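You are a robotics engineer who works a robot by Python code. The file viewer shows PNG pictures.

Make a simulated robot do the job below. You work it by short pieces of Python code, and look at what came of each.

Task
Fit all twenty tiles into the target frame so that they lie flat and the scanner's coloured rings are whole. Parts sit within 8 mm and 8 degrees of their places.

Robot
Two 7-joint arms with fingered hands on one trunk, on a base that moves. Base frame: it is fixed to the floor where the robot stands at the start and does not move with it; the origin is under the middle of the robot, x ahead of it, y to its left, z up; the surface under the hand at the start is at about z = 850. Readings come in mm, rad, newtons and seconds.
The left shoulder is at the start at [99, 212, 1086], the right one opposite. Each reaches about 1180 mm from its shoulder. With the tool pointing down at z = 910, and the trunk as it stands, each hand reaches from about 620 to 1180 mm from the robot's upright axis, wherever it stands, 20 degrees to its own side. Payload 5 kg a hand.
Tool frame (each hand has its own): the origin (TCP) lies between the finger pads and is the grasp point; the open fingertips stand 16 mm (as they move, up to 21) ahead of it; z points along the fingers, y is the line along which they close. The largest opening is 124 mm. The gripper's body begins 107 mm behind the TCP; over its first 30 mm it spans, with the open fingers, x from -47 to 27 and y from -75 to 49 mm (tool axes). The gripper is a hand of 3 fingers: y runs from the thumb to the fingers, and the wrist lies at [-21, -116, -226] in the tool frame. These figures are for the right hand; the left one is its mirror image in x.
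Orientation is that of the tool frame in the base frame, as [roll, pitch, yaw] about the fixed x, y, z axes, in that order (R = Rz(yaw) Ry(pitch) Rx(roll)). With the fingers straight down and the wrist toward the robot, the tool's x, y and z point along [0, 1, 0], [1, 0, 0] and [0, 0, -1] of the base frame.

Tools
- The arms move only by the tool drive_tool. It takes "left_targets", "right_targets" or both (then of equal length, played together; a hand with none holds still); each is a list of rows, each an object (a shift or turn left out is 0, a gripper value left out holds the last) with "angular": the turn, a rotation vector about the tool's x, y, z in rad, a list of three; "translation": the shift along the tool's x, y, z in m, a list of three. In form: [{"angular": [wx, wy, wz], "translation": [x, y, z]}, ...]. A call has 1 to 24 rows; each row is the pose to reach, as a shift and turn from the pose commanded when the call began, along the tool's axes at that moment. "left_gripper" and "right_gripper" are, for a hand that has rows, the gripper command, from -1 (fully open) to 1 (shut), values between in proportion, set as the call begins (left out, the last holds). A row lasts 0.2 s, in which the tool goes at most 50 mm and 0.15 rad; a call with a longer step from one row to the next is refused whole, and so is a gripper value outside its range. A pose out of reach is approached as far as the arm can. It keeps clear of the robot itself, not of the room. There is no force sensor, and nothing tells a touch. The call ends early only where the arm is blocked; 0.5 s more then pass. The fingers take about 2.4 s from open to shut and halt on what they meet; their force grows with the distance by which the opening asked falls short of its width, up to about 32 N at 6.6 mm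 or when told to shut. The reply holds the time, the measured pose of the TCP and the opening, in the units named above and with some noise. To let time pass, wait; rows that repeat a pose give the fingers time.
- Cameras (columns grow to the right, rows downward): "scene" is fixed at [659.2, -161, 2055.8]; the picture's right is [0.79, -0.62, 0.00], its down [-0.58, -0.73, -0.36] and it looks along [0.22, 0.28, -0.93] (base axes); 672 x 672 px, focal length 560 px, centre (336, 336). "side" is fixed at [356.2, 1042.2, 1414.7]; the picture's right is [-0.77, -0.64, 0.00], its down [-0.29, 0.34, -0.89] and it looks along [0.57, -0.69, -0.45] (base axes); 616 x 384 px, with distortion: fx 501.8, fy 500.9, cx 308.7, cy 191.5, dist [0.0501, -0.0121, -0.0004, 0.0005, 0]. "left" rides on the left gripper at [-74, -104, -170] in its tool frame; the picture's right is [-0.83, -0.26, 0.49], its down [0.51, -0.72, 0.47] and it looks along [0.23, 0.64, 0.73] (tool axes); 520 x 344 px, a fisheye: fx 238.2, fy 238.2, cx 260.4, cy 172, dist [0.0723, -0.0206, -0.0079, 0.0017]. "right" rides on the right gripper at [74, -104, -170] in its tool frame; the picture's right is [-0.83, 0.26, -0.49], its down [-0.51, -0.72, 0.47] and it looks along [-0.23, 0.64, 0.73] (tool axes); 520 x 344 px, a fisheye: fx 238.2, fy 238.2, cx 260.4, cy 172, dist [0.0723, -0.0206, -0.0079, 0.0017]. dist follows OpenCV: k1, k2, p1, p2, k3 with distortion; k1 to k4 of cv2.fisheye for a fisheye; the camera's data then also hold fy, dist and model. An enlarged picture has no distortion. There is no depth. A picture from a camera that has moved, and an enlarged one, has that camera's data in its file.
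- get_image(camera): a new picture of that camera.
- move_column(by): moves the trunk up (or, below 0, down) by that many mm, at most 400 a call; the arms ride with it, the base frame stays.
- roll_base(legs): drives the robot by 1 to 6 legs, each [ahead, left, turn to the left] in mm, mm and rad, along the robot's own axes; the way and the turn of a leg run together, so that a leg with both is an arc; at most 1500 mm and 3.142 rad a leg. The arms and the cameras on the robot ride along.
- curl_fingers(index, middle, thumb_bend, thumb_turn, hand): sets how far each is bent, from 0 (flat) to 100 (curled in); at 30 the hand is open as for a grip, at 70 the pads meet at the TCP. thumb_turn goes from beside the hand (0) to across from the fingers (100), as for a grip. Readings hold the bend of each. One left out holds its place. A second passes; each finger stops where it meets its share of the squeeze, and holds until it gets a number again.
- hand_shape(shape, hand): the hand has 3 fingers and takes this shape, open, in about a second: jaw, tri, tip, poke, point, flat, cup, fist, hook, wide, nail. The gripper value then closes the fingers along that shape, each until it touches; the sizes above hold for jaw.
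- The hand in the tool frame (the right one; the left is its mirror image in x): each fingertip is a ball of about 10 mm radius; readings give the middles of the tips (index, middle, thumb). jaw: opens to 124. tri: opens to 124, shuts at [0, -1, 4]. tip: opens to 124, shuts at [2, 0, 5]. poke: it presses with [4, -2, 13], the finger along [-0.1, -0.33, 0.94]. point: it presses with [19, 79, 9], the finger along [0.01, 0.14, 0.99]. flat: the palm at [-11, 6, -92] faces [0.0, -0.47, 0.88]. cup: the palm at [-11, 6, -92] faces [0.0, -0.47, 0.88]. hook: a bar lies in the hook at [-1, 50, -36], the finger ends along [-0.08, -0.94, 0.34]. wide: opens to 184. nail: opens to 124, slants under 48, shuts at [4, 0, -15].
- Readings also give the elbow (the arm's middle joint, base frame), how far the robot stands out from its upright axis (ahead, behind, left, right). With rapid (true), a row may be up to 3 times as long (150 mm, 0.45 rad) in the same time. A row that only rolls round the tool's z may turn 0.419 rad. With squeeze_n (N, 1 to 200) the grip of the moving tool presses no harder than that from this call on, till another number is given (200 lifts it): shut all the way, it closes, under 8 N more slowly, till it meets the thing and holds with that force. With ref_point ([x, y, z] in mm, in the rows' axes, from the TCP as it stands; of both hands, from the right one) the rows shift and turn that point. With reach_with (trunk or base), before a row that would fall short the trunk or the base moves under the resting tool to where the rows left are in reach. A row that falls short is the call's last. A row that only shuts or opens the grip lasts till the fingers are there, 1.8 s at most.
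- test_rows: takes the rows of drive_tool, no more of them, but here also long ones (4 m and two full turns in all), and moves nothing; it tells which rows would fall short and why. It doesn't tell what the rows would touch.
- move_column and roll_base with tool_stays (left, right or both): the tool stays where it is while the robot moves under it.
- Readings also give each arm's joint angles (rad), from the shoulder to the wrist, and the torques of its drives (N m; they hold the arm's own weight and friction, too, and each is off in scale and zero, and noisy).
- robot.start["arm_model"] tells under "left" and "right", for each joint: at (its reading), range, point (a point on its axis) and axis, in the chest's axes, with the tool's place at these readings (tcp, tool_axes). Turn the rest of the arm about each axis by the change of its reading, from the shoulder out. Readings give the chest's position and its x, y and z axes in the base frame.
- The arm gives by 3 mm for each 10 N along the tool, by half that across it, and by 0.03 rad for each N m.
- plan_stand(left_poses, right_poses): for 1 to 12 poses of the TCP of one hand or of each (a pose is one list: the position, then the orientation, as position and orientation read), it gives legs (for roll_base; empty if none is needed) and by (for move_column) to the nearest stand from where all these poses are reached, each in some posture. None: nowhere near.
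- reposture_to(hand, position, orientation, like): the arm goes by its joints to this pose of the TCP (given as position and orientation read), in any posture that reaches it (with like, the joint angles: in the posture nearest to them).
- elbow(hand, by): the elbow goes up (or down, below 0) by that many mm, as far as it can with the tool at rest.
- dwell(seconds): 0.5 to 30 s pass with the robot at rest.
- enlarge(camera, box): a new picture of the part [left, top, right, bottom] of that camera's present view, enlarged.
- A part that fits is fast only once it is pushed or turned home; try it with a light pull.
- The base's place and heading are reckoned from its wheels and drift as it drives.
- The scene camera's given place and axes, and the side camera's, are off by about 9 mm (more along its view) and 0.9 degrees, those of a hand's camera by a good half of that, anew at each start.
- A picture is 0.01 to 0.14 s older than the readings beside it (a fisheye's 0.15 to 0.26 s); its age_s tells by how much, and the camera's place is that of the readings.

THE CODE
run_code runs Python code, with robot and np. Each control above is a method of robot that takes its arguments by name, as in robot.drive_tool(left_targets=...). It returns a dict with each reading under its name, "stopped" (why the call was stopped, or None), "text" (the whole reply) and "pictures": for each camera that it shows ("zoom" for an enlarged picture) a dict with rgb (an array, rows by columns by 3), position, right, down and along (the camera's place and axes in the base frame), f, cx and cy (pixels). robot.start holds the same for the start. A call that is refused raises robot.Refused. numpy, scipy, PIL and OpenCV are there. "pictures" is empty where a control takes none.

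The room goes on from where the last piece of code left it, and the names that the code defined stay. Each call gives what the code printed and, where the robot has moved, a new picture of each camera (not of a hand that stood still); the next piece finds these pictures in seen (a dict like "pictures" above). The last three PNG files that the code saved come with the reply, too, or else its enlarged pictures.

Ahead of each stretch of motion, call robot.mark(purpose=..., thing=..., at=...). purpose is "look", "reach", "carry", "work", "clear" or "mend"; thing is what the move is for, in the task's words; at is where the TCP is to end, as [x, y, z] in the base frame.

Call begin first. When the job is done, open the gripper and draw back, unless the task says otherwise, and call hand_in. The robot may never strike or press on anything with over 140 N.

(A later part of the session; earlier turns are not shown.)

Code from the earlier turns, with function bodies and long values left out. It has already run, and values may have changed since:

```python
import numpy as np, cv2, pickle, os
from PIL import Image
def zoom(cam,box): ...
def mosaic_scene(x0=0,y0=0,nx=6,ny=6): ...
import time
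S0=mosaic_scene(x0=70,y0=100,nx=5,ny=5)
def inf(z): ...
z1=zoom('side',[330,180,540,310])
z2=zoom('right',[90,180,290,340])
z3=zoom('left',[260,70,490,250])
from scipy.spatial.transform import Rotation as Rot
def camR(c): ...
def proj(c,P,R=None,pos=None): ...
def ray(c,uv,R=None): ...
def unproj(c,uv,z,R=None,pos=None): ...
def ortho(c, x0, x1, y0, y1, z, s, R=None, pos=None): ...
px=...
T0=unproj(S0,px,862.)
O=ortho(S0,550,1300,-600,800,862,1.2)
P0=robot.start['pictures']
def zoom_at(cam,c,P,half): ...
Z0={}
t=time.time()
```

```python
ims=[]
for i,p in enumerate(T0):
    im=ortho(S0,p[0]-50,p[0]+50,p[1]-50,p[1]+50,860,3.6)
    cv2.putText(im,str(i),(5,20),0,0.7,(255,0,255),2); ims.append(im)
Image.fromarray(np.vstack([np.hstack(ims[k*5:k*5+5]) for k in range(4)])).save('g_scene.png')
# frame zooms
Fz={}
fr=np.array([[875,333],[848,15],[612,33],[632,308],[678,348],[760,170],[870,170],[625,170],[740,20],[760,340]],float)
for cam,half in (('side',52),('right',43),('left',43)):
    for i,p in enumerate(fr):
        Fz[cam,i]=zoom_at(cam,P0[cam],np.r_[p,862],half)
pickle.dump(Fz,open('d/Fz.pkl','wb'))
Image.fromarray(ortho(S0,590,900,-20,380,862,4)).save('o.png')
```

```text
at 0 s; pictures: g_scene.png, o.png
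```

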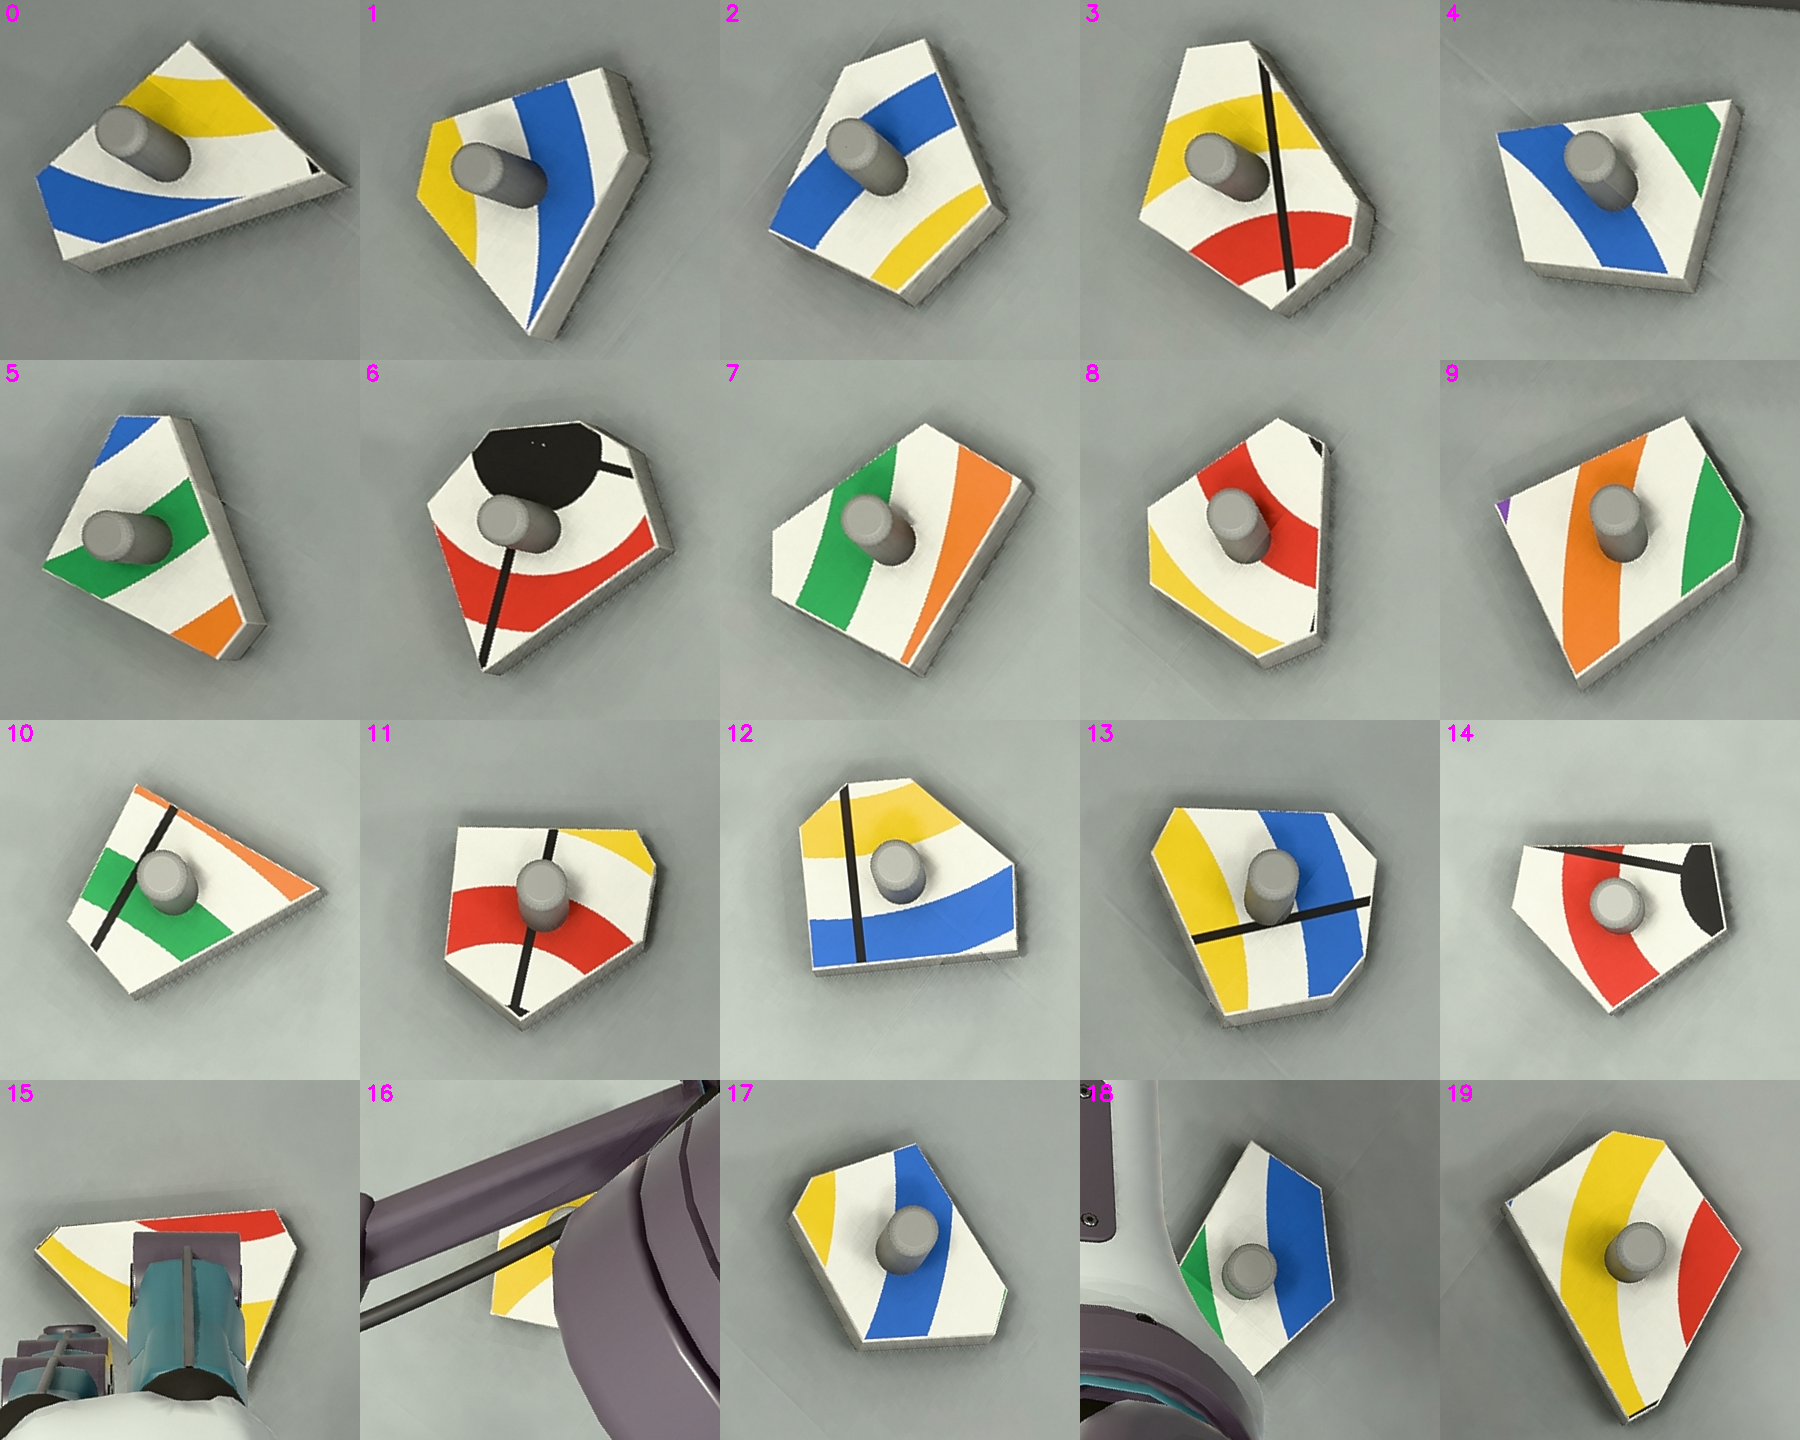

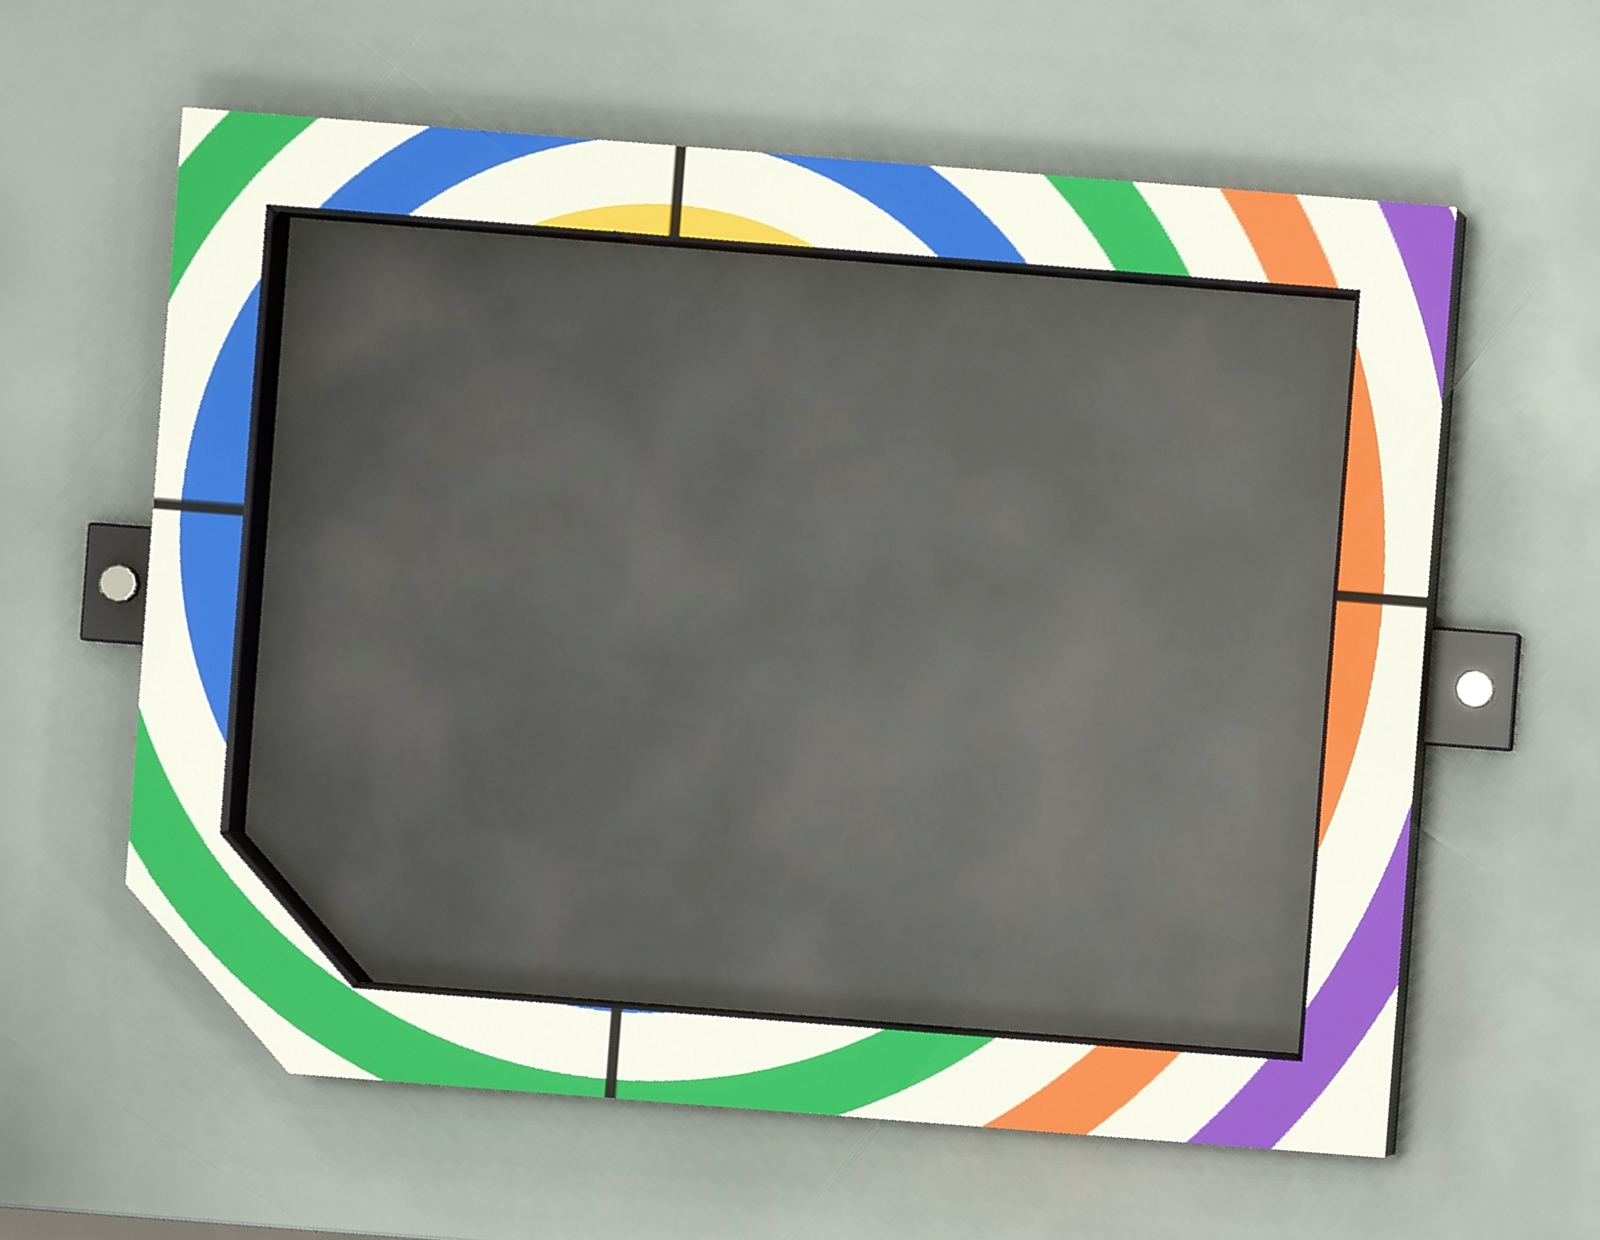

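```python
from scipy.optimize import least_squares
def chroma(im):
    f=im.astype(np.float32); s=f.sum(-1,keepdims=True)+60
    c=f/s*3; c=c-c.mean(-1,keepdims=True)
    mag=np.linalg.norm(c,axis=-1,keepdims=True)
    w=np.clip((mag-0.15)/0.15,0,1)
    return (c/np.maximum(mag,1e-6)*w).astype(np.float32)
# camera corrections: dict name -> 6 vector (rotvec in cam frame, shift in cam frame)
COR={k:np.zeros(6) for k in ('scene','side','left','right')}
def cpose(c,v):
    R0=camR(c); R=Rot.from_rotvec(v[:3]).as_matrix().T@R0
    return R, c['position']+R0.T@v[3:]
def orthoC(name,c,x0,x1,y0,y1,z,s):
    R,pos=cpose(c,COR[name]); return ortho(c,x0,x1,y0,y1,z,s,R,pos)
def knobmask(name,c,p,z,half,s,kxy=None,h=20,r=9.5):
    R,pos=cpose(c,COR[name]); k=p[:2] if kxy is None else kxy
    top=np.r_[k,z+h]; d=top-pos; q=pos+d*(z-pos[2])/d[2]
    n=int(round(2*half*s)); m=np.ones((n,n),np.uint8)
    f=lambda a:(int((p[1]+half-a[1])*s),int((p[0]+half-a[0])*s))
    cv2.line(m,f(k),f(q),0,int(2*r*s)); return m
use={'side':[0,1,2,3,4,5,6,7,8,9,10,11,12,13,14,19],'right':[0,2,3,4,7,8,9,10,11,12,14],'left':[2,4,6,7,8,9,10,11,12,13,14,17]}
def match(A,B,mask,pad):
    res=cv2.matchTemplate(B,A,cv2.TM_SQDIFF,mask=np.dstack([mask]*3).astype(np.float32))
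    iy,ix=np.unravel_index(np.argmin(res),res.shape)
    if 0<iy<res.shape[0]-1 and 0<ix<res.shape[1]-1:
        p=res[iy-1:iy+2,ix-1:ix+2].astype(float)
        g=np.array([(p[1,2]-p[1,0])/2,(p[2,1]-p[0,1])/2]); Hh=np.array([[p[1,2]-2*p[1,1]+p[1,0],(p[2,2]-p[2,0]-p[0,2]+p[0,0])/4],[0,p[2,1]-2*p[1,1]+p[0,1]]]);Hh[1,0]=Hh[0,1]
        d=-np.linalg.solve(Hh,g); d=np.clip(d,-1,1)
    else: d=np.zeros(2)
    return np.array([ix,iy])+d-pad,res.min()/max((A**2*mask[...,None]).sum(),1)
ZT=860.;ZF=864.
# reference points given in scene mosaic pixels
refpx={('t',i):px[i] for i in range(20)}
for i,p in enumerate(fr): refpx['f',i]=proj(S0,np.r_[p,862])
def collect(padmm,s=3):
    obs=[]
    Rs,ps=cpose(S0,COR['scene'])
    for cam in use:
        items=[('t',i) for i in use[cam]]+[('f',i) for i in (0,1,2,3,4,6,7,8,9)]
        for key in items:
            zc=Z0[cam,key[1]] if key[0]=='t' else Fz[cam,key[1]]
            if zc is None: continue
            z=ZT if key[0]=='t' else ZF
            p=unproj(S0,refpx[key],z,Rs,ps); half=44 if key[0]=='t' else 34
            A=orthoC('scene',S0,p[0]-half,p[0]+half,p[1]-half,p[1]+half,z,s)
            hb=half+padmm
            B=orthoC(cam,zc,p[0]-hb,p[0]+hb,p[1]-hb,p[1]+hb,z,s)
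            m=np.ones(A.shape[:2],np.uint8)
            if key[0]=='t': m=knobmask('scene',S0,p,z,half,s,r=11)*knobmask(cam,zc,p,z,half,s,r=11)
            d,e=match(cv2.GaussianBlur(chroma(A),(0,0),1.5),cv2.GaussianBlur(chroma(B),(0,0),1.5),m,padmm*s)
            q=p+np.array([-d[1]/s,-d[0]/s,0])
            R,pos=cpose(zc,COR[cam])
            obs.append((cam,key,zc,proj(zc,q,R,pos),q-p,e))
    return obs
obs=collect(40,2)
for o in obs: print(o[0],o[1],o[4][:2].round(1),round(o[5],2))
```

```text
side ('t', 0) [-17.3   9.3] 0.03
side ('t', 1) [-16.   11.7] 0.04
side ('t', 2) [-21.7  14.3] 0.02
side ('t', 3) [-19.4  14.7] 0.08
side ('t', 4) [-24.6  17.7] 0.03
side ('t', 5) [-16.3  15.9] 0.23
side ('t', 6) [-18.   17.1] 0.02
side ('t', 7) [-22.4  18.7] 0.02
side ('t', 8) [-26.3  23. ] 0.05
side ('t', 9) [-29.   26.6] 0.05
side ('t', 10) [-24.9  26.7] 0.05
side ('t', 11) [-29.1  30.9] 0.05
side ('t', 12) [-25.9  30.1] 0.04
side ('t', 13) [-31.9  35.3] 0.07
side ('t', 14) [-24.1  31.7] 0.02
side ('t', 19) [-29.  40.] 0.32
side ('f', 0) [-19.2  16.9] 0.0
side ('f', 1) [-22.1  24.9] 0.08
side ('f', 2) [-19.9  25.6] 0.09
side ('f', 3) [-18.5  18. ] 0.0
side ('f', 4) [-17.9  18.1] 0.0
side ('f', 6) [-20.3  21.3] 0.02
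side ('f', 7) [-19.  23.] 0.0
side ('f', 8) [-20.7  24.9] 0.28
side ('f', 9) [-18.2  17.5] 0.02
right ('t', 0) [14.6 16.6] 0.06
right ('t', 2) [11.8 11.2] 0.03
right ('t', 3) [ 9.2 13.8] 0.07
right ('t', 4) [11.4  8. ] 0.01
right ('t', 7) [8.4 9.6] 0.02
right ('t', 8) [7.2 5.8] 0.02
right ('t', 9) [7.2 3.1] 0.03
right ('t', 10) [3.8 6.6] 0.03
right ('t', 11) [4.5 2.4] 0.02
right ('t', 12) [2.3 4.8] 0.02
right ('t', 14) [-0.7  6.5] 0.01
right ('f', 0) [ 5.6 13.8] 0.01
right ('f', 1) [1.9 7.6] 0.02
right ('f', 2) [-1.7 10.4] 0.01
right ('f', 6) [ 3.9 10.7] 0.01
right ('f', 8) [0.4 8.9] 0.02
left ('t', 2) [-2.5 -0.9] 0.02
left ('t', 4) [-0.9 -3.1] 0.01
left ('t', 6) [-8.8  1.4] 0.01
left ('t', 7) [-3.1 -2.3] 0.02
left ('t', 8) [-1.7 -5.5] 0.05
left ('t', 9) [-0.3 -8.1] 0.04
left ('t', 10) [-5.  -6.2] 0.03
left ('t', 11) [ -2.2 -10.2] 0.05
left ('t', 12) [-5.1 -8.4] 0.03
left ('t', 13) [ -0.3 -13.2] 0.06
left ('t', 14) [-8.4 -7.8] 0.04
left ('t', 17) [ -2.4 -16.7] 0.09
left ('f', 0) [-5.8 -1.3] 0.01
left ('f', 1) [-5.6 -7.8] 0.04
left ('f', 2) [-11.2  -6.3] 0.01
left ('f', 3) [-11.3  -1.7] 0.0
left ('f', 4) [-9.9 -0.2] 0.0
left ('f', 6) [-5.6 -4.7] 0.01
left ('f', 7) [-11.4  -3.3] 0.01
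left ('f', 8) [-9.5 -6.9] 0.32
left ('f', 9) [-7.8 -0.8] 0.01
at 0 s; pictures: none, as the robot has not moved
```

```python
names=['scene','side','left','right']
SIG={'scene':np.r_[[np.radians(0.55)]*3,5,5,9],'side':np.r_[[np.radians(0.55)]*3,5,5,9],'left':np.r_[[np.radians(0.35)]*3,3,3,5],'right':np.r_[[np.radians(0.35)]*3,3,3,5]}
def ba(obs):
    global ZT,ZF
    obs=[o for o in obs if o[5]<0.1]
    def res(x):
        cor={n:x[6*i:6*i+6] for i,n in enumerate(names)}; zt,zf=x[24:26]
        Rs,ps=cpose(S0,cor['scene']); r=[]
        for cam,key,zc,uv,_,e in obs:
            z=zt if key[0]=='t' else zf
            P=unproj(S0,refpx[key],z,Rs,ps); R,pos=cpose(zc,cor[cam])
            dist=np.dot(P-pos,R[2]); r+=list((proj(zc,P,R,pos)-uv)*dist/zc['f']/0.25)
        for n in names: r+=list(cor[n]/SIG[n])
        r.append((zt-860)/10)
        return np.array(r)
    x0=np.r_[np.concatenate([COR[n] for n in names]),ZT,ZF]
    s=least_squares(res,x0,loss='soft_l1',x_scale=np.r_[np.concatenate([SIG[n] for n in names]),5,5])
    for i,n in enumerate(names): COR[n]=s.x[6*i:6*i+6]
    ZT,ZF=s.x[24:26]
    r=s.fun[:2*len(obs)]*0.25
    print('rms',np.sqrt((r**2).mean()),'max',abs(r).max(),'ZT,ZF',ZT,ZF, 'sd',np.sqrt(np.diag(np.linalg.inv(s.jac.T@s.jac)))[24:26])
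    for n in names: print(n,np.degrees(COR[n][:3]).round(2),COR[n][3:].round(1))
ba(obs)
obs=collect(4,4); ba(obs)
obs=collect(3,4); ba(obs)
for o in obs: print(o[0],o[1],o[4][:2].round(1),round(o[5],2),end=' | ')
```

```text
rms 0.293197289261531 max 1.2891682864367855 ZT,ZF 861.6436436571801 867.3473367317085 sd [4.02419822 3.99529271]
scene [-0.57 -0.16  0.16] [-4.5 -8.6 -3.3]
side [ 0.42  0.08 -0.49] [ 0.5 -3.8  8.9]
left [-0.12  0.01  0.13] [-0.9 -0.3  7.8]
right [-0.03 -0.23 -0.54] [0.4 7.8 0.1]
rms 0.1265593154436262 max 0.6760023979118052 ZT,ZF 860.7825957629265 866.7447854042535 sd [3.99629586 3.9685981 ]
scene [-0.61 -0.15  0.16] [-4.3 -9.7 -4.9]
side [ 0.4   0.05 -0.49] [ 0.3 -3.7  6.9]
left [-0.1   0.02  0.13] [-1.   0.   8.1]
right [-0.05 -0.26 -0.54] [0.8 7.7 0.6]
rms 0.1270742336607724 max 0.7140368271194377 ZT,ZF 860.7762788983742 866.7449986884187 sd [3.99840423 3.9706991 ]
scene [-0.61 -0.15  0.16] [-4.3 -9.7 -4.9]
side [ 0.4   0.05 -0.49] [ 0.2 -3.7  6.8]
left [-0.1   0.02  0.13] [-1.   0.   8.1]
right [-0.05 -0.26 -0.54] [0.8 7.7 0.6]
side ('t', 0) [ 0.1 -0. ] 0.02 | side ('t', 1) [-0.1  0. ] 0.04 | side ('t', 2) [0. 0.] 0.02 | side ('t', 3) [ 0. -0.] 0.09 | side ('t', 4) [ 0. -0.] 0.01 | side ('t', 5) [ 0.  -0.1] 0.23 | side ('t', 6) [-0. -0.] 0.02 | side ('t', 7) [-0.1  0.1] 0.01 | side ('t', 8) [-0.  -0.1] 0.05 | side ('t', 9) [0.  0.1] 0.04 | side ('t', 10) [ 0. -0.] 0.03 | side ('t', 11) [ 0. -0.] 0.05 | side ('t', 12) [ 0.1 -0. ] 0.03 | side ('t', 13) [0.1 0. ] 0.07 | side ('t', 14) [-0.  0.] 0.03 | side ('t', 19) [-0.2  0. ] 0.1 | side ('f', 0) [-0.2  0.3] 0.01 | side ('f', 1) [0.2 0. ] 0.06 | side ('f', 2) [ 0.  -0.2] 0.09 | side ('f', 3) [-0.1 -0.2] 0.0 | side ('f', 4) [0.6 0.4] 0.0 | side ('f', 6) [ 0.  -0.1] 0.01 | side ('f', 7) [-0.2  0.4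] 0.0 | side ('f', 8) [-0.  -0.1] 0.28 | side ('f', 9) [ 0.  -0.1] 0.02 | right ('t', 0) [ 0.1 -0. ] 0.05 | right ('t', 2) [-0.2 -0. ] 0.02 | right ('t', 3) [-0.1  0.1] 0.06 | right ('t', 4) [0.1 0.1] 0.0 | right ('t', 7) [ 0.1 -0. ] 0.01 | right ('t', 8) [0.  0.1] 0.01 | right ('t', 9) [-0.1 -0.1] 0.01 | right ('t', 10) [0.1 0.1] 0.01 | right ('t', 11) [ 0. -0.] 0.01 | right ('t', 12) [ 0.  -0.1] 0.0 | right ('t', 14) [-0. -0.] 0.0 | right ('f', 0) [0.1 0.2] 0.02 | right ('f', 1) [-0.1 -0.1] 0.02 | right ('f', 2) [0.2 0.2] 0.01 | right ('f', 6) [-0.1 -0.1] 0.01 | right ('f', 8) [-0. -0.] 0.02 | left ('t', 2) [-0.2 -0.1] 0.01 | left ('t', 4) [-0.1  0.1] 0.0 | left ('t', 6) [-0.2  0. ] 0.01 | left ('t', 7) [0.5 0.1] 0.01 | left ('t', 8) [ 0.2 -0.1] 0.03 | left ('t', 9) [-0.1  0. ] 0.01 | left ('t', 10) [-0. -0.] 0.01 | left ('t', 11) [-0.4  0. ] 0.03 | left ('t', 12) [ 0.1 -0.1] 0.02 | left ('t', 13) [0.  0.1] 0.05 | left ('t', 14) [0. 0.] 0.03 | left ('t', 17) [-0.1  0. ] 0.08 | left ('f', 0) [-0.1  0. ] 0.0 | left ('f', 1) [ 0.2 -0.1] 0.07 | left ('f', 2) [ 0.1 -0. ] 0.01 | left ('f', 3) [-0.2 -0.4] 0.0 | left ('f', 4) [0. 0.] 0.0 | left ('f', 6) [ 0.2 -0.1] 0.02 | left ('f', 7) [-0.2  0.4] 0.01 | left ('f', 8) [-0.6 -0. ] 0.33 | left ('f', 9) [ 0.1 -0. ] 0.0 |
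at 0 s; pictures: none, as the robot has not moved
```

```python
from scipy.ndimage import map_coordinates
def sample(c,R,pos,P,gray=False):
    uv=proj(c,P,R,pos)-0.5
    sh=uv.shape[:-1]; uv=uv.reshape(-1,2)
    H,W=c['rgb'].shape[:2]
    out=np.stack([map_coordinates(c['rgb'][...,k],[uv[:,1],uv[:,0]],order=1,output=np.float32,mode='constant',cval=-1) for k in range(3)],-1)
    return out.reshape(sh+(3,))
Rs,ps=cpose(S0,COR['scene'])
def old2new(ij,x1,y1,s,zold,znew):
    ij=np.asarray(ij,float); P=np.stack([x1-ij[...,1]/s,y1-ij[...,0]/s,np.full(ij.shape[:-1],zold)],-1)
    return unproj(S0,proj(S0,P),znew,Rs,ps)
fin=old2new([(267,205),(1360,290),(1301,1060),(354,987),(221,832)],900,380,4,862.,ZF)[:,:2]
fout=old2new([(183,107),(1457,207),(1386,1157),(290,1073),(125,880)],900,380,4,862.,ZF)[:,:2]
def refine_poly(c,R,pos,V,z,w=1.5,sign=+1,n=30,ch=None):
    # returns refined lines; sign +1: brighter outside
    cen=V.mean(0); L=[]
    for k in range(len(V)):
        a,b=V[k],V[(k+1)%len(V)]; t=(b-a)/np.linalg.norm(b-a); nn=np.array([t[1],-t[0]]); 
        if np.dot(nn,a-cen)<0: nn=-nn
        u=np.linspace(.08,.92,n); o=np.arange(-w,w+.01,.05)
        Q=a+u[:,None,None]*(b-a)+o[None,:,None]*nn
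        I=sample(c,R,pos,np.concatenate([Q,np.full(Q.shape[:2]+(1,),z)],-1)).mean(-1)
        g=cv2.GaussianBlur(np.gradient(I,axis=1),(0,0),sigmaX=3,sigmaY=0.01)*sign
        j=g.argmax(1); wt=g.max(1); off=o[j]
        s=least_squares(lambda p:(p[0]+p[1]*u-off)*wt/wt.max(),[0,0],loss='cauchy',f_scale=.1).x
        L.append((a+nn*s[0],b+nn*(s[0]+s[1])))
    out=[]
    for k in range(len(V)):
        (a,b),(c2,d)=L[k-1],L[k]
        t=np.linalg.solve(np.c_[b-a,c2-d],c2-a)[0]; out.append(a+t*(b-a))
    return np.array(out)
fin=refine_poly(S0,Rs,ps,fin,ZF,sign=1)
def desc(V):
    d=np.roll(V,-1,0)-V
    print(V.round(1).tolist()); print(' len',np.linalg.norm(d,axis=1).round(1),'ang',np.degrees(np.arctan2(d[:,1],d[:,0])).round(2))
desc(fin); desc(fout)
cl=old2new([(681,147),(611,1097),(155,503),(1428,602)],900,380,4,862.,ZF)[:,:2]
t=np.linalg.solve(np.c_[cl[1]-cl[0],cl[2]-cl[3]],cl[2]-cl[0])[0]; C0=cl[0]+t*(cl[1]-cl[0]); print(C0)
# ring edges on the frame
s=4; O=orthoC('scene',S0,580,900,-30,370,ZF,s); ch=chroma(O)
mag=np.linalg.norm(ch,axis=-1)
ii,jj=np.nonzero(mag>0.5); Pxy=np.c_[900-(ii+.5)/s,370-(jj+.5)/s]; rr=np.linalg.norm(Pxy-C0,axis=1)
h,e=np.histogram(rr,bins=np.arange(60,230,.25)); on=h>4
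print([e[k+1] for k in range(len(on)-1) if on[k]!=on[k+1]])
```

```text
[[839.6, 313.5], [818.0, 40.5], [625.0, 55.9], [643.8, 292.8], [682.4, 325.9]]
 len [273.8 193.6 237.6  50.9 157.6] ang [-94.52 175.44  85.48  40.51  -4.5 ]
[[863.8, 334.1], [838.7, 16.4], [601.0, 34.9], [622.6, 308.7], [670.9, 349.6]]
 len [318.7 238.4 274.7  63.3 193.6] ang [-94.53 175.55  85.5   40.23  -4.6 ]
[755.27713912 217.7535713 ]
[np.float64(74.0), np.float64(84.5), np.float64(100.75), np.float64(118.0), np.float64(134.0), np.float64(150.75), np.float64(165.5), np.float64(165.75), np.float64(166.0), np.float64(183.75), np.float64(195.25), np.float64(198.0), np.float64(200.25), np.float64(216.75)]
at 0 s; pictures: none, as the robot has not moved
```

```python
T1=unproj(S0,px,ZT,Rs,ps)
rows=[]
for i in (15,16,18):
    p=T1[i]; ims=[]
    for cam in ('scene','right','left','side'):
        c=S0 if cam=='scene' else Z0[cam,i]
        ims.append(orthoC(cam,c,p[0]-55,p[0]+55,p[1]-55,p[1]+55,ZT,4))
    rows.append(np.hstack(ims))
Image.fromarray(np.vstack(rows)).save('o.png')
```

```text
at 0 s; pictures: o.png
```

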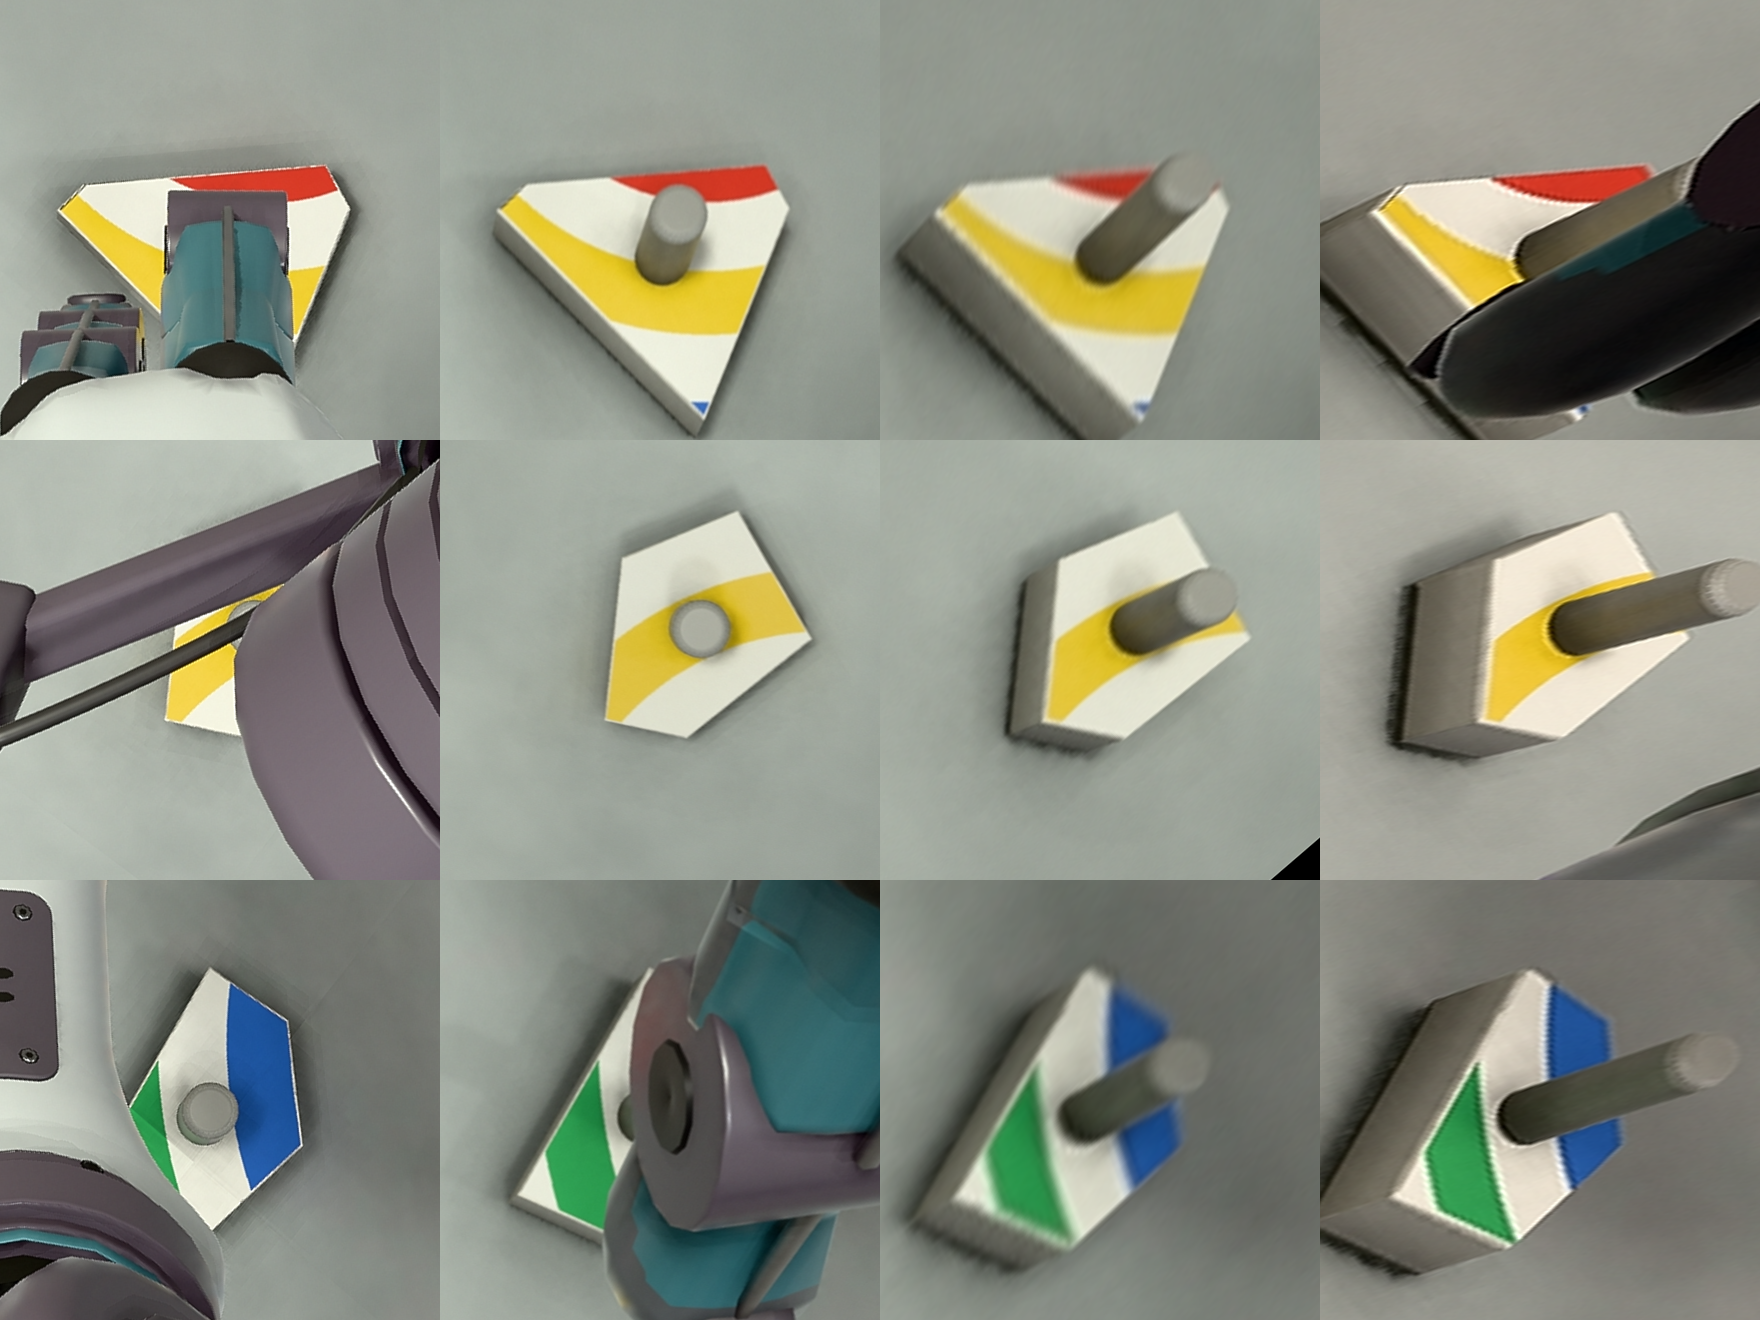

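```python
VP={0:[(191,41),(328,175),(65,260),(36,178)],
1:[(433,122),(603,68),(626,148),(529,334),(416,195)],
2:[(845,66),(924,39),(990,203),(903,292),(769,232)],
3:[(1187,48),(1250,41),(1357,203),(1353,245),(1277,307),(1140,217)],
4:[(1497,133),(1731,99),(1686,277),(1525,261)],
5:[(119,416),(169,416),(247,623),(218,658),(43,568)],
6:[(489,431),(581,421),(629,450),(659,545),(484,671),(428,507)],
7:[(925,423),(1021,480),(911,668),(773,595),(773,529)],
8:[(1278,418),(1323,442),(1315,632),(1258,657),(1151,584),(1148,508)],
9:[(1685,417),(1744,515),(1735,562),(1577,679),(1495,503)],
10:[(137,785),(320,889),(132,994),(68,920)],
11:[(459,827),(639,830),(656,863),(643,941),(522,1018),(445,956)],
12:[(847,783),(911,778),(1014,864),(1017,950),(813,969),(799,827)],
13:[(1175,808),(1335,813),(1376,858),(1364,951),(1333,994),(1227,1014),(1151,851)],
14:[(1525,846),(1713,843),(1726,929),(1611,1012),(1512,907)],
17:[(812,1176),(916,1144),(1007,1290),(994,1334),(863,1342),(790,1214)],
19:[(1613,1131),(1665,1140),(1741,1248),(1658,1403),(1629,1418),(1505,1203)]}
POLY={}
for i,v in VP.items():
    v=np.array(v,float)-[360*(i%5),360*(i//5)]
    POLY[i]=old2new(v,T0[i][0]+50,T0[i][1]+50,3.6,860.,ZT)[:,:2]
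def o2w(i,v): v=np.array(v,float); return np.c_[T1[i][0]+55-v[:,1]/4,T1[i][1]+55-v[:,0]/4]
POLY[15]=o2w(15,[(57,210),(83,184),(327,165),(350,208),(263,420)])
POLY[16]=o2w(16,np.array([(622,557),(738,511),(812,640),(688,738),(605,721)])-[440,440])
POLY[18]=o2w(18,[(211,87),(288,140),(303,265),(191,366),(75,316)])
def area(V): return 0.5*np.sum(V[:,0]*np.roll(V[:,1],-1)-V[:,1]*np.roll(V[:,0],-1))
def centroid(V):
    W=np.roll(V,-1,0); c=V[:,0]*W[:,1]-V[:,1]*W[:,0]; return ((V+W)*c[:,None]).sum(0)/(3*c.sum())
for i in POLY:
    if area(POLY[i])<0: POLY[i]=POLY[i][::-1]
A=sum(area(POLY[i]) for i in POLY); Pm=sum(np.linalg.norm(np.roll(POLY[i],-1,0)-POLY[i],axis=1).sum() for i in POLY)
print('area',A,'frame',abs(area(fin)),'perim',Pm,'offset',(abs(area(fin))-A)/Pm)
def bestcam(i):
    return {15:'right',16:'right',18:'side'}.get(i,'scene')
def getc(cam,i): return S0 if cam=='scene' else Z0[cam,i]
# ring centre: classify colours
RED=np.array([35,51.7]); 
EDG=np.array([18.4,35,51.6,68,84.6,101,117.7,134.1,150.7,167.1,183.7,200.2,216.8])
def classify(im):
    hsv=cv2.cvtColor(np.clip(im,0,255).astype(np.uint8),cv2.COLOR_RGB2HSV).astype(int); h,s,v=hsv[...,0]*2,hsv[...,1],hsv[...,2]
    L=np.zeros(h.shape,int)  # 0 white
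    sat=s>100
    L[sat&((h<14)|(h>340))]=2; L[sat&(h>=36)&(h<70)]=3; L[sat&(h>190)&(h<240)]=4; L[sat&(h>100)&(h<170)]=5; L[sat&(h>=14)&(h<36)]=6; L[sat&(h>=250)&(h<300)]=7
    L[v<70]=1
    return L
def ringlabel(r):
    k=np.searchsorted(EDG,r); return np.where(k%2==0,k//2+1,0)
def inpoly(V,P,m=0):
    d=np.roll(V,-1,0)-V; n=np.c_[d[:,1],-d[:,0]]/np.linalg.norm(d,axis=1)[:,None]
    return (((P[...,None,:]-V)*n).sum(-1)).max(-1)<-m
PTS={}
for i in range(20):
    cam=bestcam(i); c=getc(cam,i); R,pos=cpose(c,COR[cam]); V=POLY[i]; cen=centroid(V)
    g=np.stack(np.meshgrid(np.arange(-55,55,.4),np.arange(-55,55,.4)),-1).reshape(-1,2)+cen
    g=g[inpoly(V,g,1.2)]
    top=np.r_[cen,ZT+20]; q=(pos+(top-pos)*(ZT-pos[2])/(top[2]-pos[2]))[:2]
    t=np.clip((g-cen)@(q-cen)/np.dot(q-cen,q-cen),0,1); g=g[np.linalg.norm(g-cen-t[:,None]*(q-cen),axis=1)>10]
    L=classify(sample(c,R,pos,np.c_[g,np.full(len(g),ZT)])[None])[0]
    PTS[i]=(g,L)
RC={}
for i in range(20):
    g,L=PTS[i]; cen=centroid(POLY[i]); idx=np.random.RandomState(0).choice(len(g),700,replace=False)
    cand=np.stack(np.meshgrid(np.arange(-200,200,2.5),np.arange(-200,200,2.5)),-1).reshape(-1,2)+cen
    sc=np.array([(ringlabel(np.linalg.norm(g[idx]-cc,axis=1))==L[idx]).mean() for cc in cand])
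    b=cand[sc.argmax()]
    for st in (0.8,0.2):
        cand=np.stack(np.meshgrid(np.arange(-6,7)*st,np.arange(-6,7)*st),-1).reshape(-1,2)+b
        sc=np.array([(ringlabel(np.linalg.norm(g-cc,axis=1))==L).mean() for cc in cand]); b=cand[sc.argmax()]
    RC[i]=b; print(i,cen.round(1),'r',np.linalg.norm(b-cen).round(1),sc.max().round(3),'area',area(POLY[i]).round())
```

```text
area 48288.64479347159 frame 52335.97190073546 perim 3913.501308402979 offset 1.0341959254168487
0 [1135.3  656.7] r 90.5 0.976 area 2424.0
1 [947.9 668.3] r 98.4 0.979 area 2446.0
2 [1159.1  411. ] r 101.6 0.981 area 2539.0
3 [1000.   471.5] r 62.8 0.929 area 2738.0
4 [1201.5  266.7] r 115.7 0.981 area 2309.0
5 [730.1 571.2] r 142.1 0.973 area 2092.0
6 [816.  450.9] r 22.1 0.943 area 2756.0
7 [1046.1  284.7] r 153.3 0.98 area 2659.0
8 [1112.6  101.1] r 48.9 0.988 area 2272.0
9 [1165.4   -5.5] r 167.9 0.983 area 2807.0
10 [937.1  47.2] r 148.6 0.938 area 2031.0
11 [1066.7 -109.3] r 46.7 0.955 area 2338.0
12 [924.8 -55.7] r 92.7 0.927 area 2513.0
13 [1126.9 -237. ] r 94.3 0.946 area 2665.0
14 [781.5 -65.8] r 36.1 0.942 area 1938.0
15 [ 910.  -182.8] r 66.4 0.986 area 2514.0
16 [ 660.2 -118.2] r 75.9 0.985 area 1912.0
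17 [1011.3 -381.1] r 103.6 0.979 area 2173.0
18 [ 773.6 -245.8] r 124.4 0.96 area 2232.0
19 [ 859.7 -363.2] r 66.0 0.989 area 2932.0
at 0 s; pictures: none, as the robot has not moved
```

```python
def inflate(V,m):
    d=np.roll(V,-1,0)-V; n=np.c_[d[:,1],-d[:,0]]/np.linalg.norm(d,axis=1)[:,None]; b=(V*n).sum(1)+m
    return np.array([np.linalg.solve(np.array([n[k-1],n[k]]),[b[k-1],b[k]]) for k in range(len(V))])
def R2(a): return np.array([[np.cos(a),-np.sin(a)],[np.sin(a),np.cos(a)]])
FIN=fin if area(fin)>0 else fin[::-1]
CELL={i:inflate(POLY[i],1.0)-RC[i] for i in range(20)}
cands=[]
for i in range(20):
    for j in range(i+1,20):
        A_,B_=CELL[i],CELL[j]
        for a in range(len(A_)):
            for b in range(len(B_)):
                p=np.array([A_[a],A_[(a+1)%len(A_)]]); q=np.array([B_[(b+1)%len(B_)],B_[b]])
                th=np.arctan2((q[:,0]*p[:,1]-q[:,1]*p[:,0]).sum(),(p*q).sum())
                e=np.linalg.norm(q@R2(th).T-p,axis=1).max(); ln=np.linalg.norm(p[0]-p[1])
                if e<3.0: cands.append((e,i,a,j,b,th,ln))
cands.sort()
for c in cands: print('%.2f t%d.%d t%d.%d  th %.1f len %.0f'%(c[0],c[1],c[2],c[3],c[4],np.degrees(c[5]),c[6]))
```

```text
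0.39 t11.4 t13.0  th 64.5 len 52
0.46 t15.3 t19.1  th 16.2 len 11
0.47 t11.5 t19.3  th -40.9 len 37
0.52 t5.3 t13.2  th -50.4 len 15
0.56 t11.1 t14.1  th 176.0 len 41
0.57 t12.3 t16.2  th -158.7 len 38
0.63 t6.1 t15.2  th 30.8 len 62
0.69 t8.3 t14.3  th 86.7 len 54
0.69 t4.0 t13.5  th -4.8 len 46
0.72 t8.2 t12.5  th -19.5 len 18
0.73 t12.2 t18.3  th 128.3 len 25
0.84 t6.5 t11.0  th 89.1 len 28
0.90 t6.4 t14.2  th -93.0 len 26
0.90 t6.0 t19.2  th 47.4 len 50
0.92 t5.0 t9.1  th 117.4 len 56
0.93 t9.3 t18.0  th -34.3 len 33
0.93 t5.4 t17.3  th -57.0 len 49
0.94 t11.2 t16.0  th -89.0 len 23
0.96 t9.2 t17.2  th -174.8 len 14
1.00 t13.6 t19.4  th -106.2 len 15
1.02 t1.4 t8.0  th 167.5 len 22
1.04 t0.2 t3.3  th -166.5 len 55
1.12 t3.2 t15.1  th 139.3 len 12
1.21 t7.1 t10.3  th -91.2 len 45
1.25 t13.1 t17.4  th -6.6 len 31
1.32 t12.4 t14.4  th 106.7 len 19
1.34 t16.3 t18.2  th -72.4 len 33
1.38 t1.0 t3.5  th -123.5 len 51
1.40 t16.4 t17.0  th 147.3 len 43
1.47 t10.0 t13.3  th 47.0 len 29
1.48 t14.0 t16.1  th 94.8 len 42
1.53 t6.3 t8.4  th -179.5 len 16
1.53 t5.2 t10.1  th -97.4 len 63
1.54 t0.3 t15.0  th -26.4 len 59
1.58 t7.0 t13.4  th -43.5 len 19
1.61 t4.3 t19.5  th -111.1 len 38
1.61 t2.0 t12.0  th -121.7 len 42
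1.74 t2.1 t8.1  th -102.9 len 36
1.79 t1.3 t2.2  th -91.3 len 51
1.82 t3.0 t8.5  th -70.3 len 47
1.83 t3.1 t6.2  th 107.4 len 28
1.84 t17.1 t18.1  th 140.7 len 38
1.92 t4.1 t7.4  th 38.7 len 53
2.00 t11.3 t17.5  th 58.5 len 11
at 0 s; pictures: none, as the robot has not moved
```

```python
TH={11:0.}
while len(TH)<20:
    for e,i,a,j,b,th,ln in sorted(cands,key=lambda c:-c[6]):
        if i in TH and j not in TH: TH[j]=TH[i]+th; break
        if j in TH and i not in TH: TH[i]=TH[j]-th; break
wrap=lambda a:(a+np.pi)%(2*np.pi)-np.pi
print([round(np.degrees(wrap(TH[i]+th-TH[j])),1) for e,i,a,j,b,th,ln in cands])
def outside(V,P):
    d=np.roll(V,-1,0)-V; n=np.c_[d[:,1],-d[:,0]]/np.linalg.norm(d,axis=1)[:,None]
    return (((P[...,None,:]-V)*n).sum(-1))
allv=np.vstack([CELL[i]@R2(TH[i]).T for i in range(20)])
angs=np.radians(np.arange(0,360,.25)); sc=[np.maximum(outside(FIN,allv@R2(a).T+C0).max(-1),0).sum() for a in angs]
a0=angs[np.argmin(sc)]; print(np.degrees(a0),min(sc))
CEN={i:centroid(POLY[i]) for i in range(20)}
LOC={i:POLY[i]-CEN[i] for i in range(20)}      # tile frame = table pose at start
G0=np.array([np.r_[(CEN[i]-RC[i])@R2(TH[i]+a0).T+C0,wrap(TH[i]+a0)] for i in range(20)])
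def placed(i,g): return LOC[i]@R2(g[2]).T+g[:2]
def gaps(G):
    out=[]
    for e,i,a,j,b,th,ln in cands:
        A_=placed(i,G[i]); B_=placed(j,G[j])
        p=np.array([A_[a],A_[(a+1)%len(A_)]]); q=np.array([B_[b],B_[(b+1)%len(B_)]])
        out.append(((i,j),outside(A_,q)[:,a],ln))
    for i,a,k in FE:
        A_=placed(i,G[i]); p=np.array([A_[a],A_[(a+1)%len(A_)]]); out.append(((i,'f%d'%k),-outside(FIN,p)[:,k],np.linalg.norm(p[0]-p[1])))
    return out
FE=[]
for i in range(20):
    A_=placed(i,G0[i]); o=outside(FIN,A_)
    for a in range(len(A_)):
        for k in range(5):
            if o[a,k]>-5 and o[(a+1)%len(A_),k]>-5: FE.append((i,a,k))
def res(x):
    G=x[:60].reshape(20,3); r=[]
    for key,g,ln in gaps(G): r+=list((g-(x[61] if isinstance(key[1],str) else x[60]))*min(1,ln/30))
    r+=list(((G-G0)*[.05,.05,1]).ravel())
    return np.array(r)
s=least_squares(res,np.r_[G0.ravel(),2,2]); G=s.x[:60].reshape(20,3); print('gap',s.x[60:], 'rms',np.sqrt((s.fun**2).mean()))
for i in range(20): print(i,G[i,:2].round(1),np.degrees(G[i,2]).round(1),(G[i]-G0[i]).round(2))
def render(G,s=4):
    O=orthoC('scene',S0,580,900,-30,370,ZF,s).copy(); H,W=O.shape[:2]
    jj,ii=np.meshgrid(np.arange(W),np.arange(H)); P=np.stack([900-(ii+.5)/s,370-(jj+.5)/s],-1)
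    for i in range(20):
        m=inpoly(placed(i,G[i]),P); q=(P[m]-G[i,:2])@R2(G[i,2])+CEN[i]
        cam=bestcam(i); c=getc(cam,i); R,pos=cpose(c,COR[cam])
        O[m]=np.clip(sample(c,R,pos,np.c_[q,np.full(len(q),ZT)]),0,255)
    for i in range(20): cv2.putText(O,str(i),(int((370-G[i,1])*s)-15,int((900-G[i,0])*s)+10),0,1,(255,0,255),3)
    return O
Image.fromarray(render(G)).save('o.png')
```

```text
[np.float64(0.0), np.float64(-0.4), np.float64(3.9), np.float64(-0.6), np.float64(0.9), np.float64(0.5), np.float64(0.0), np.float64(0.0), np.float64(0.0), np.float64(-0.3), np.float64(-0.5), np.float64(-3.0), np.float64(-0.2), np.float64(0.0), np.float64(0.0), np.float64(-0.6), np.float64(0.0), np.float64(1.0), np.float64(-0.5), np.float64(3.0), np.float64(1.3), np.float64(0.0), np.float64(-0.8), np.float64(0.0), np.float64(0.7), np.float64(0.8), np.float64(-0.4), np.float64(0.0), np.float64(0.0), np.float64(-0.7), np.float64(0.0), np.float64(0.1), np.float64(0.0), np.float64(0.0), np.float64(0.0), np.float64(2.9), np.float64(0.0), np.float64(-0.4), np.float64(0.0), np.float64(0.0), np.float64(-1.9), np.float64(0.0), np.float64(0.0), np.float64(1.2)]
279.0 11.646218471012007
gap [1.22605639 2.36046153] rms 0.19234835955504762
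0 [799.  296.1] -113.4 [-3.83  1.4   0.04]
1 [703.1 301.1] -156.1 [-2.44 -1.54  0.05]
2 [666.6 268.6] 110.1 [-1.88 -2.06  0.  ]
3 [750.8 280.5] 78.3 [-2.84 -0.03  0.01]
4 [801.5 112.5] -13.3 [-1.9  -0.02 -0.03]
5 [698.9  88.1] 34.5 [0.   0.85 0.02]
6 [776.9 221.1] -170.6 [-0.31  0.53  0.04]
7 [784.6  67.5] 26.4 [-1.85 -0.08 -0.01]
8 [714.8 246.2] 9.7 [-1.17 -0.82  0.04]
9 [653.5  84.3] 150.9 [ 0.78 -0.46  0.01]
10 [732.3  70.9] -64.6 [-0.9   0.09 -0.01]
11 [749.3 171.3] -81.3 [-0.66 -0.08 -0.01]
12 [662.3 212.3] -9.7 [-0.36 -1.28  0.04]
13 [753.8 123.9] -17.3 [-1.41  0.41 -0.01]
14 [721.2 206.9] 96.0 [ 0.45 -0.25  0.03]
15 [811.5 251.5] -139.3 [-2.12  1.91  0.05]
16 [692.7 174.8] -169.1 [ 0.37 -0.63  0.03]
17 [697.1 132.2] -24.6 [ 0.07  0.13 -0.02]
18 [652.3 148.2] 116.2 [ 0.15  0.02 -0.01]
19 [803.9 173.9] -124.2 [1.58 2.43 0.03]
at 0 s; pictures: o.png
```

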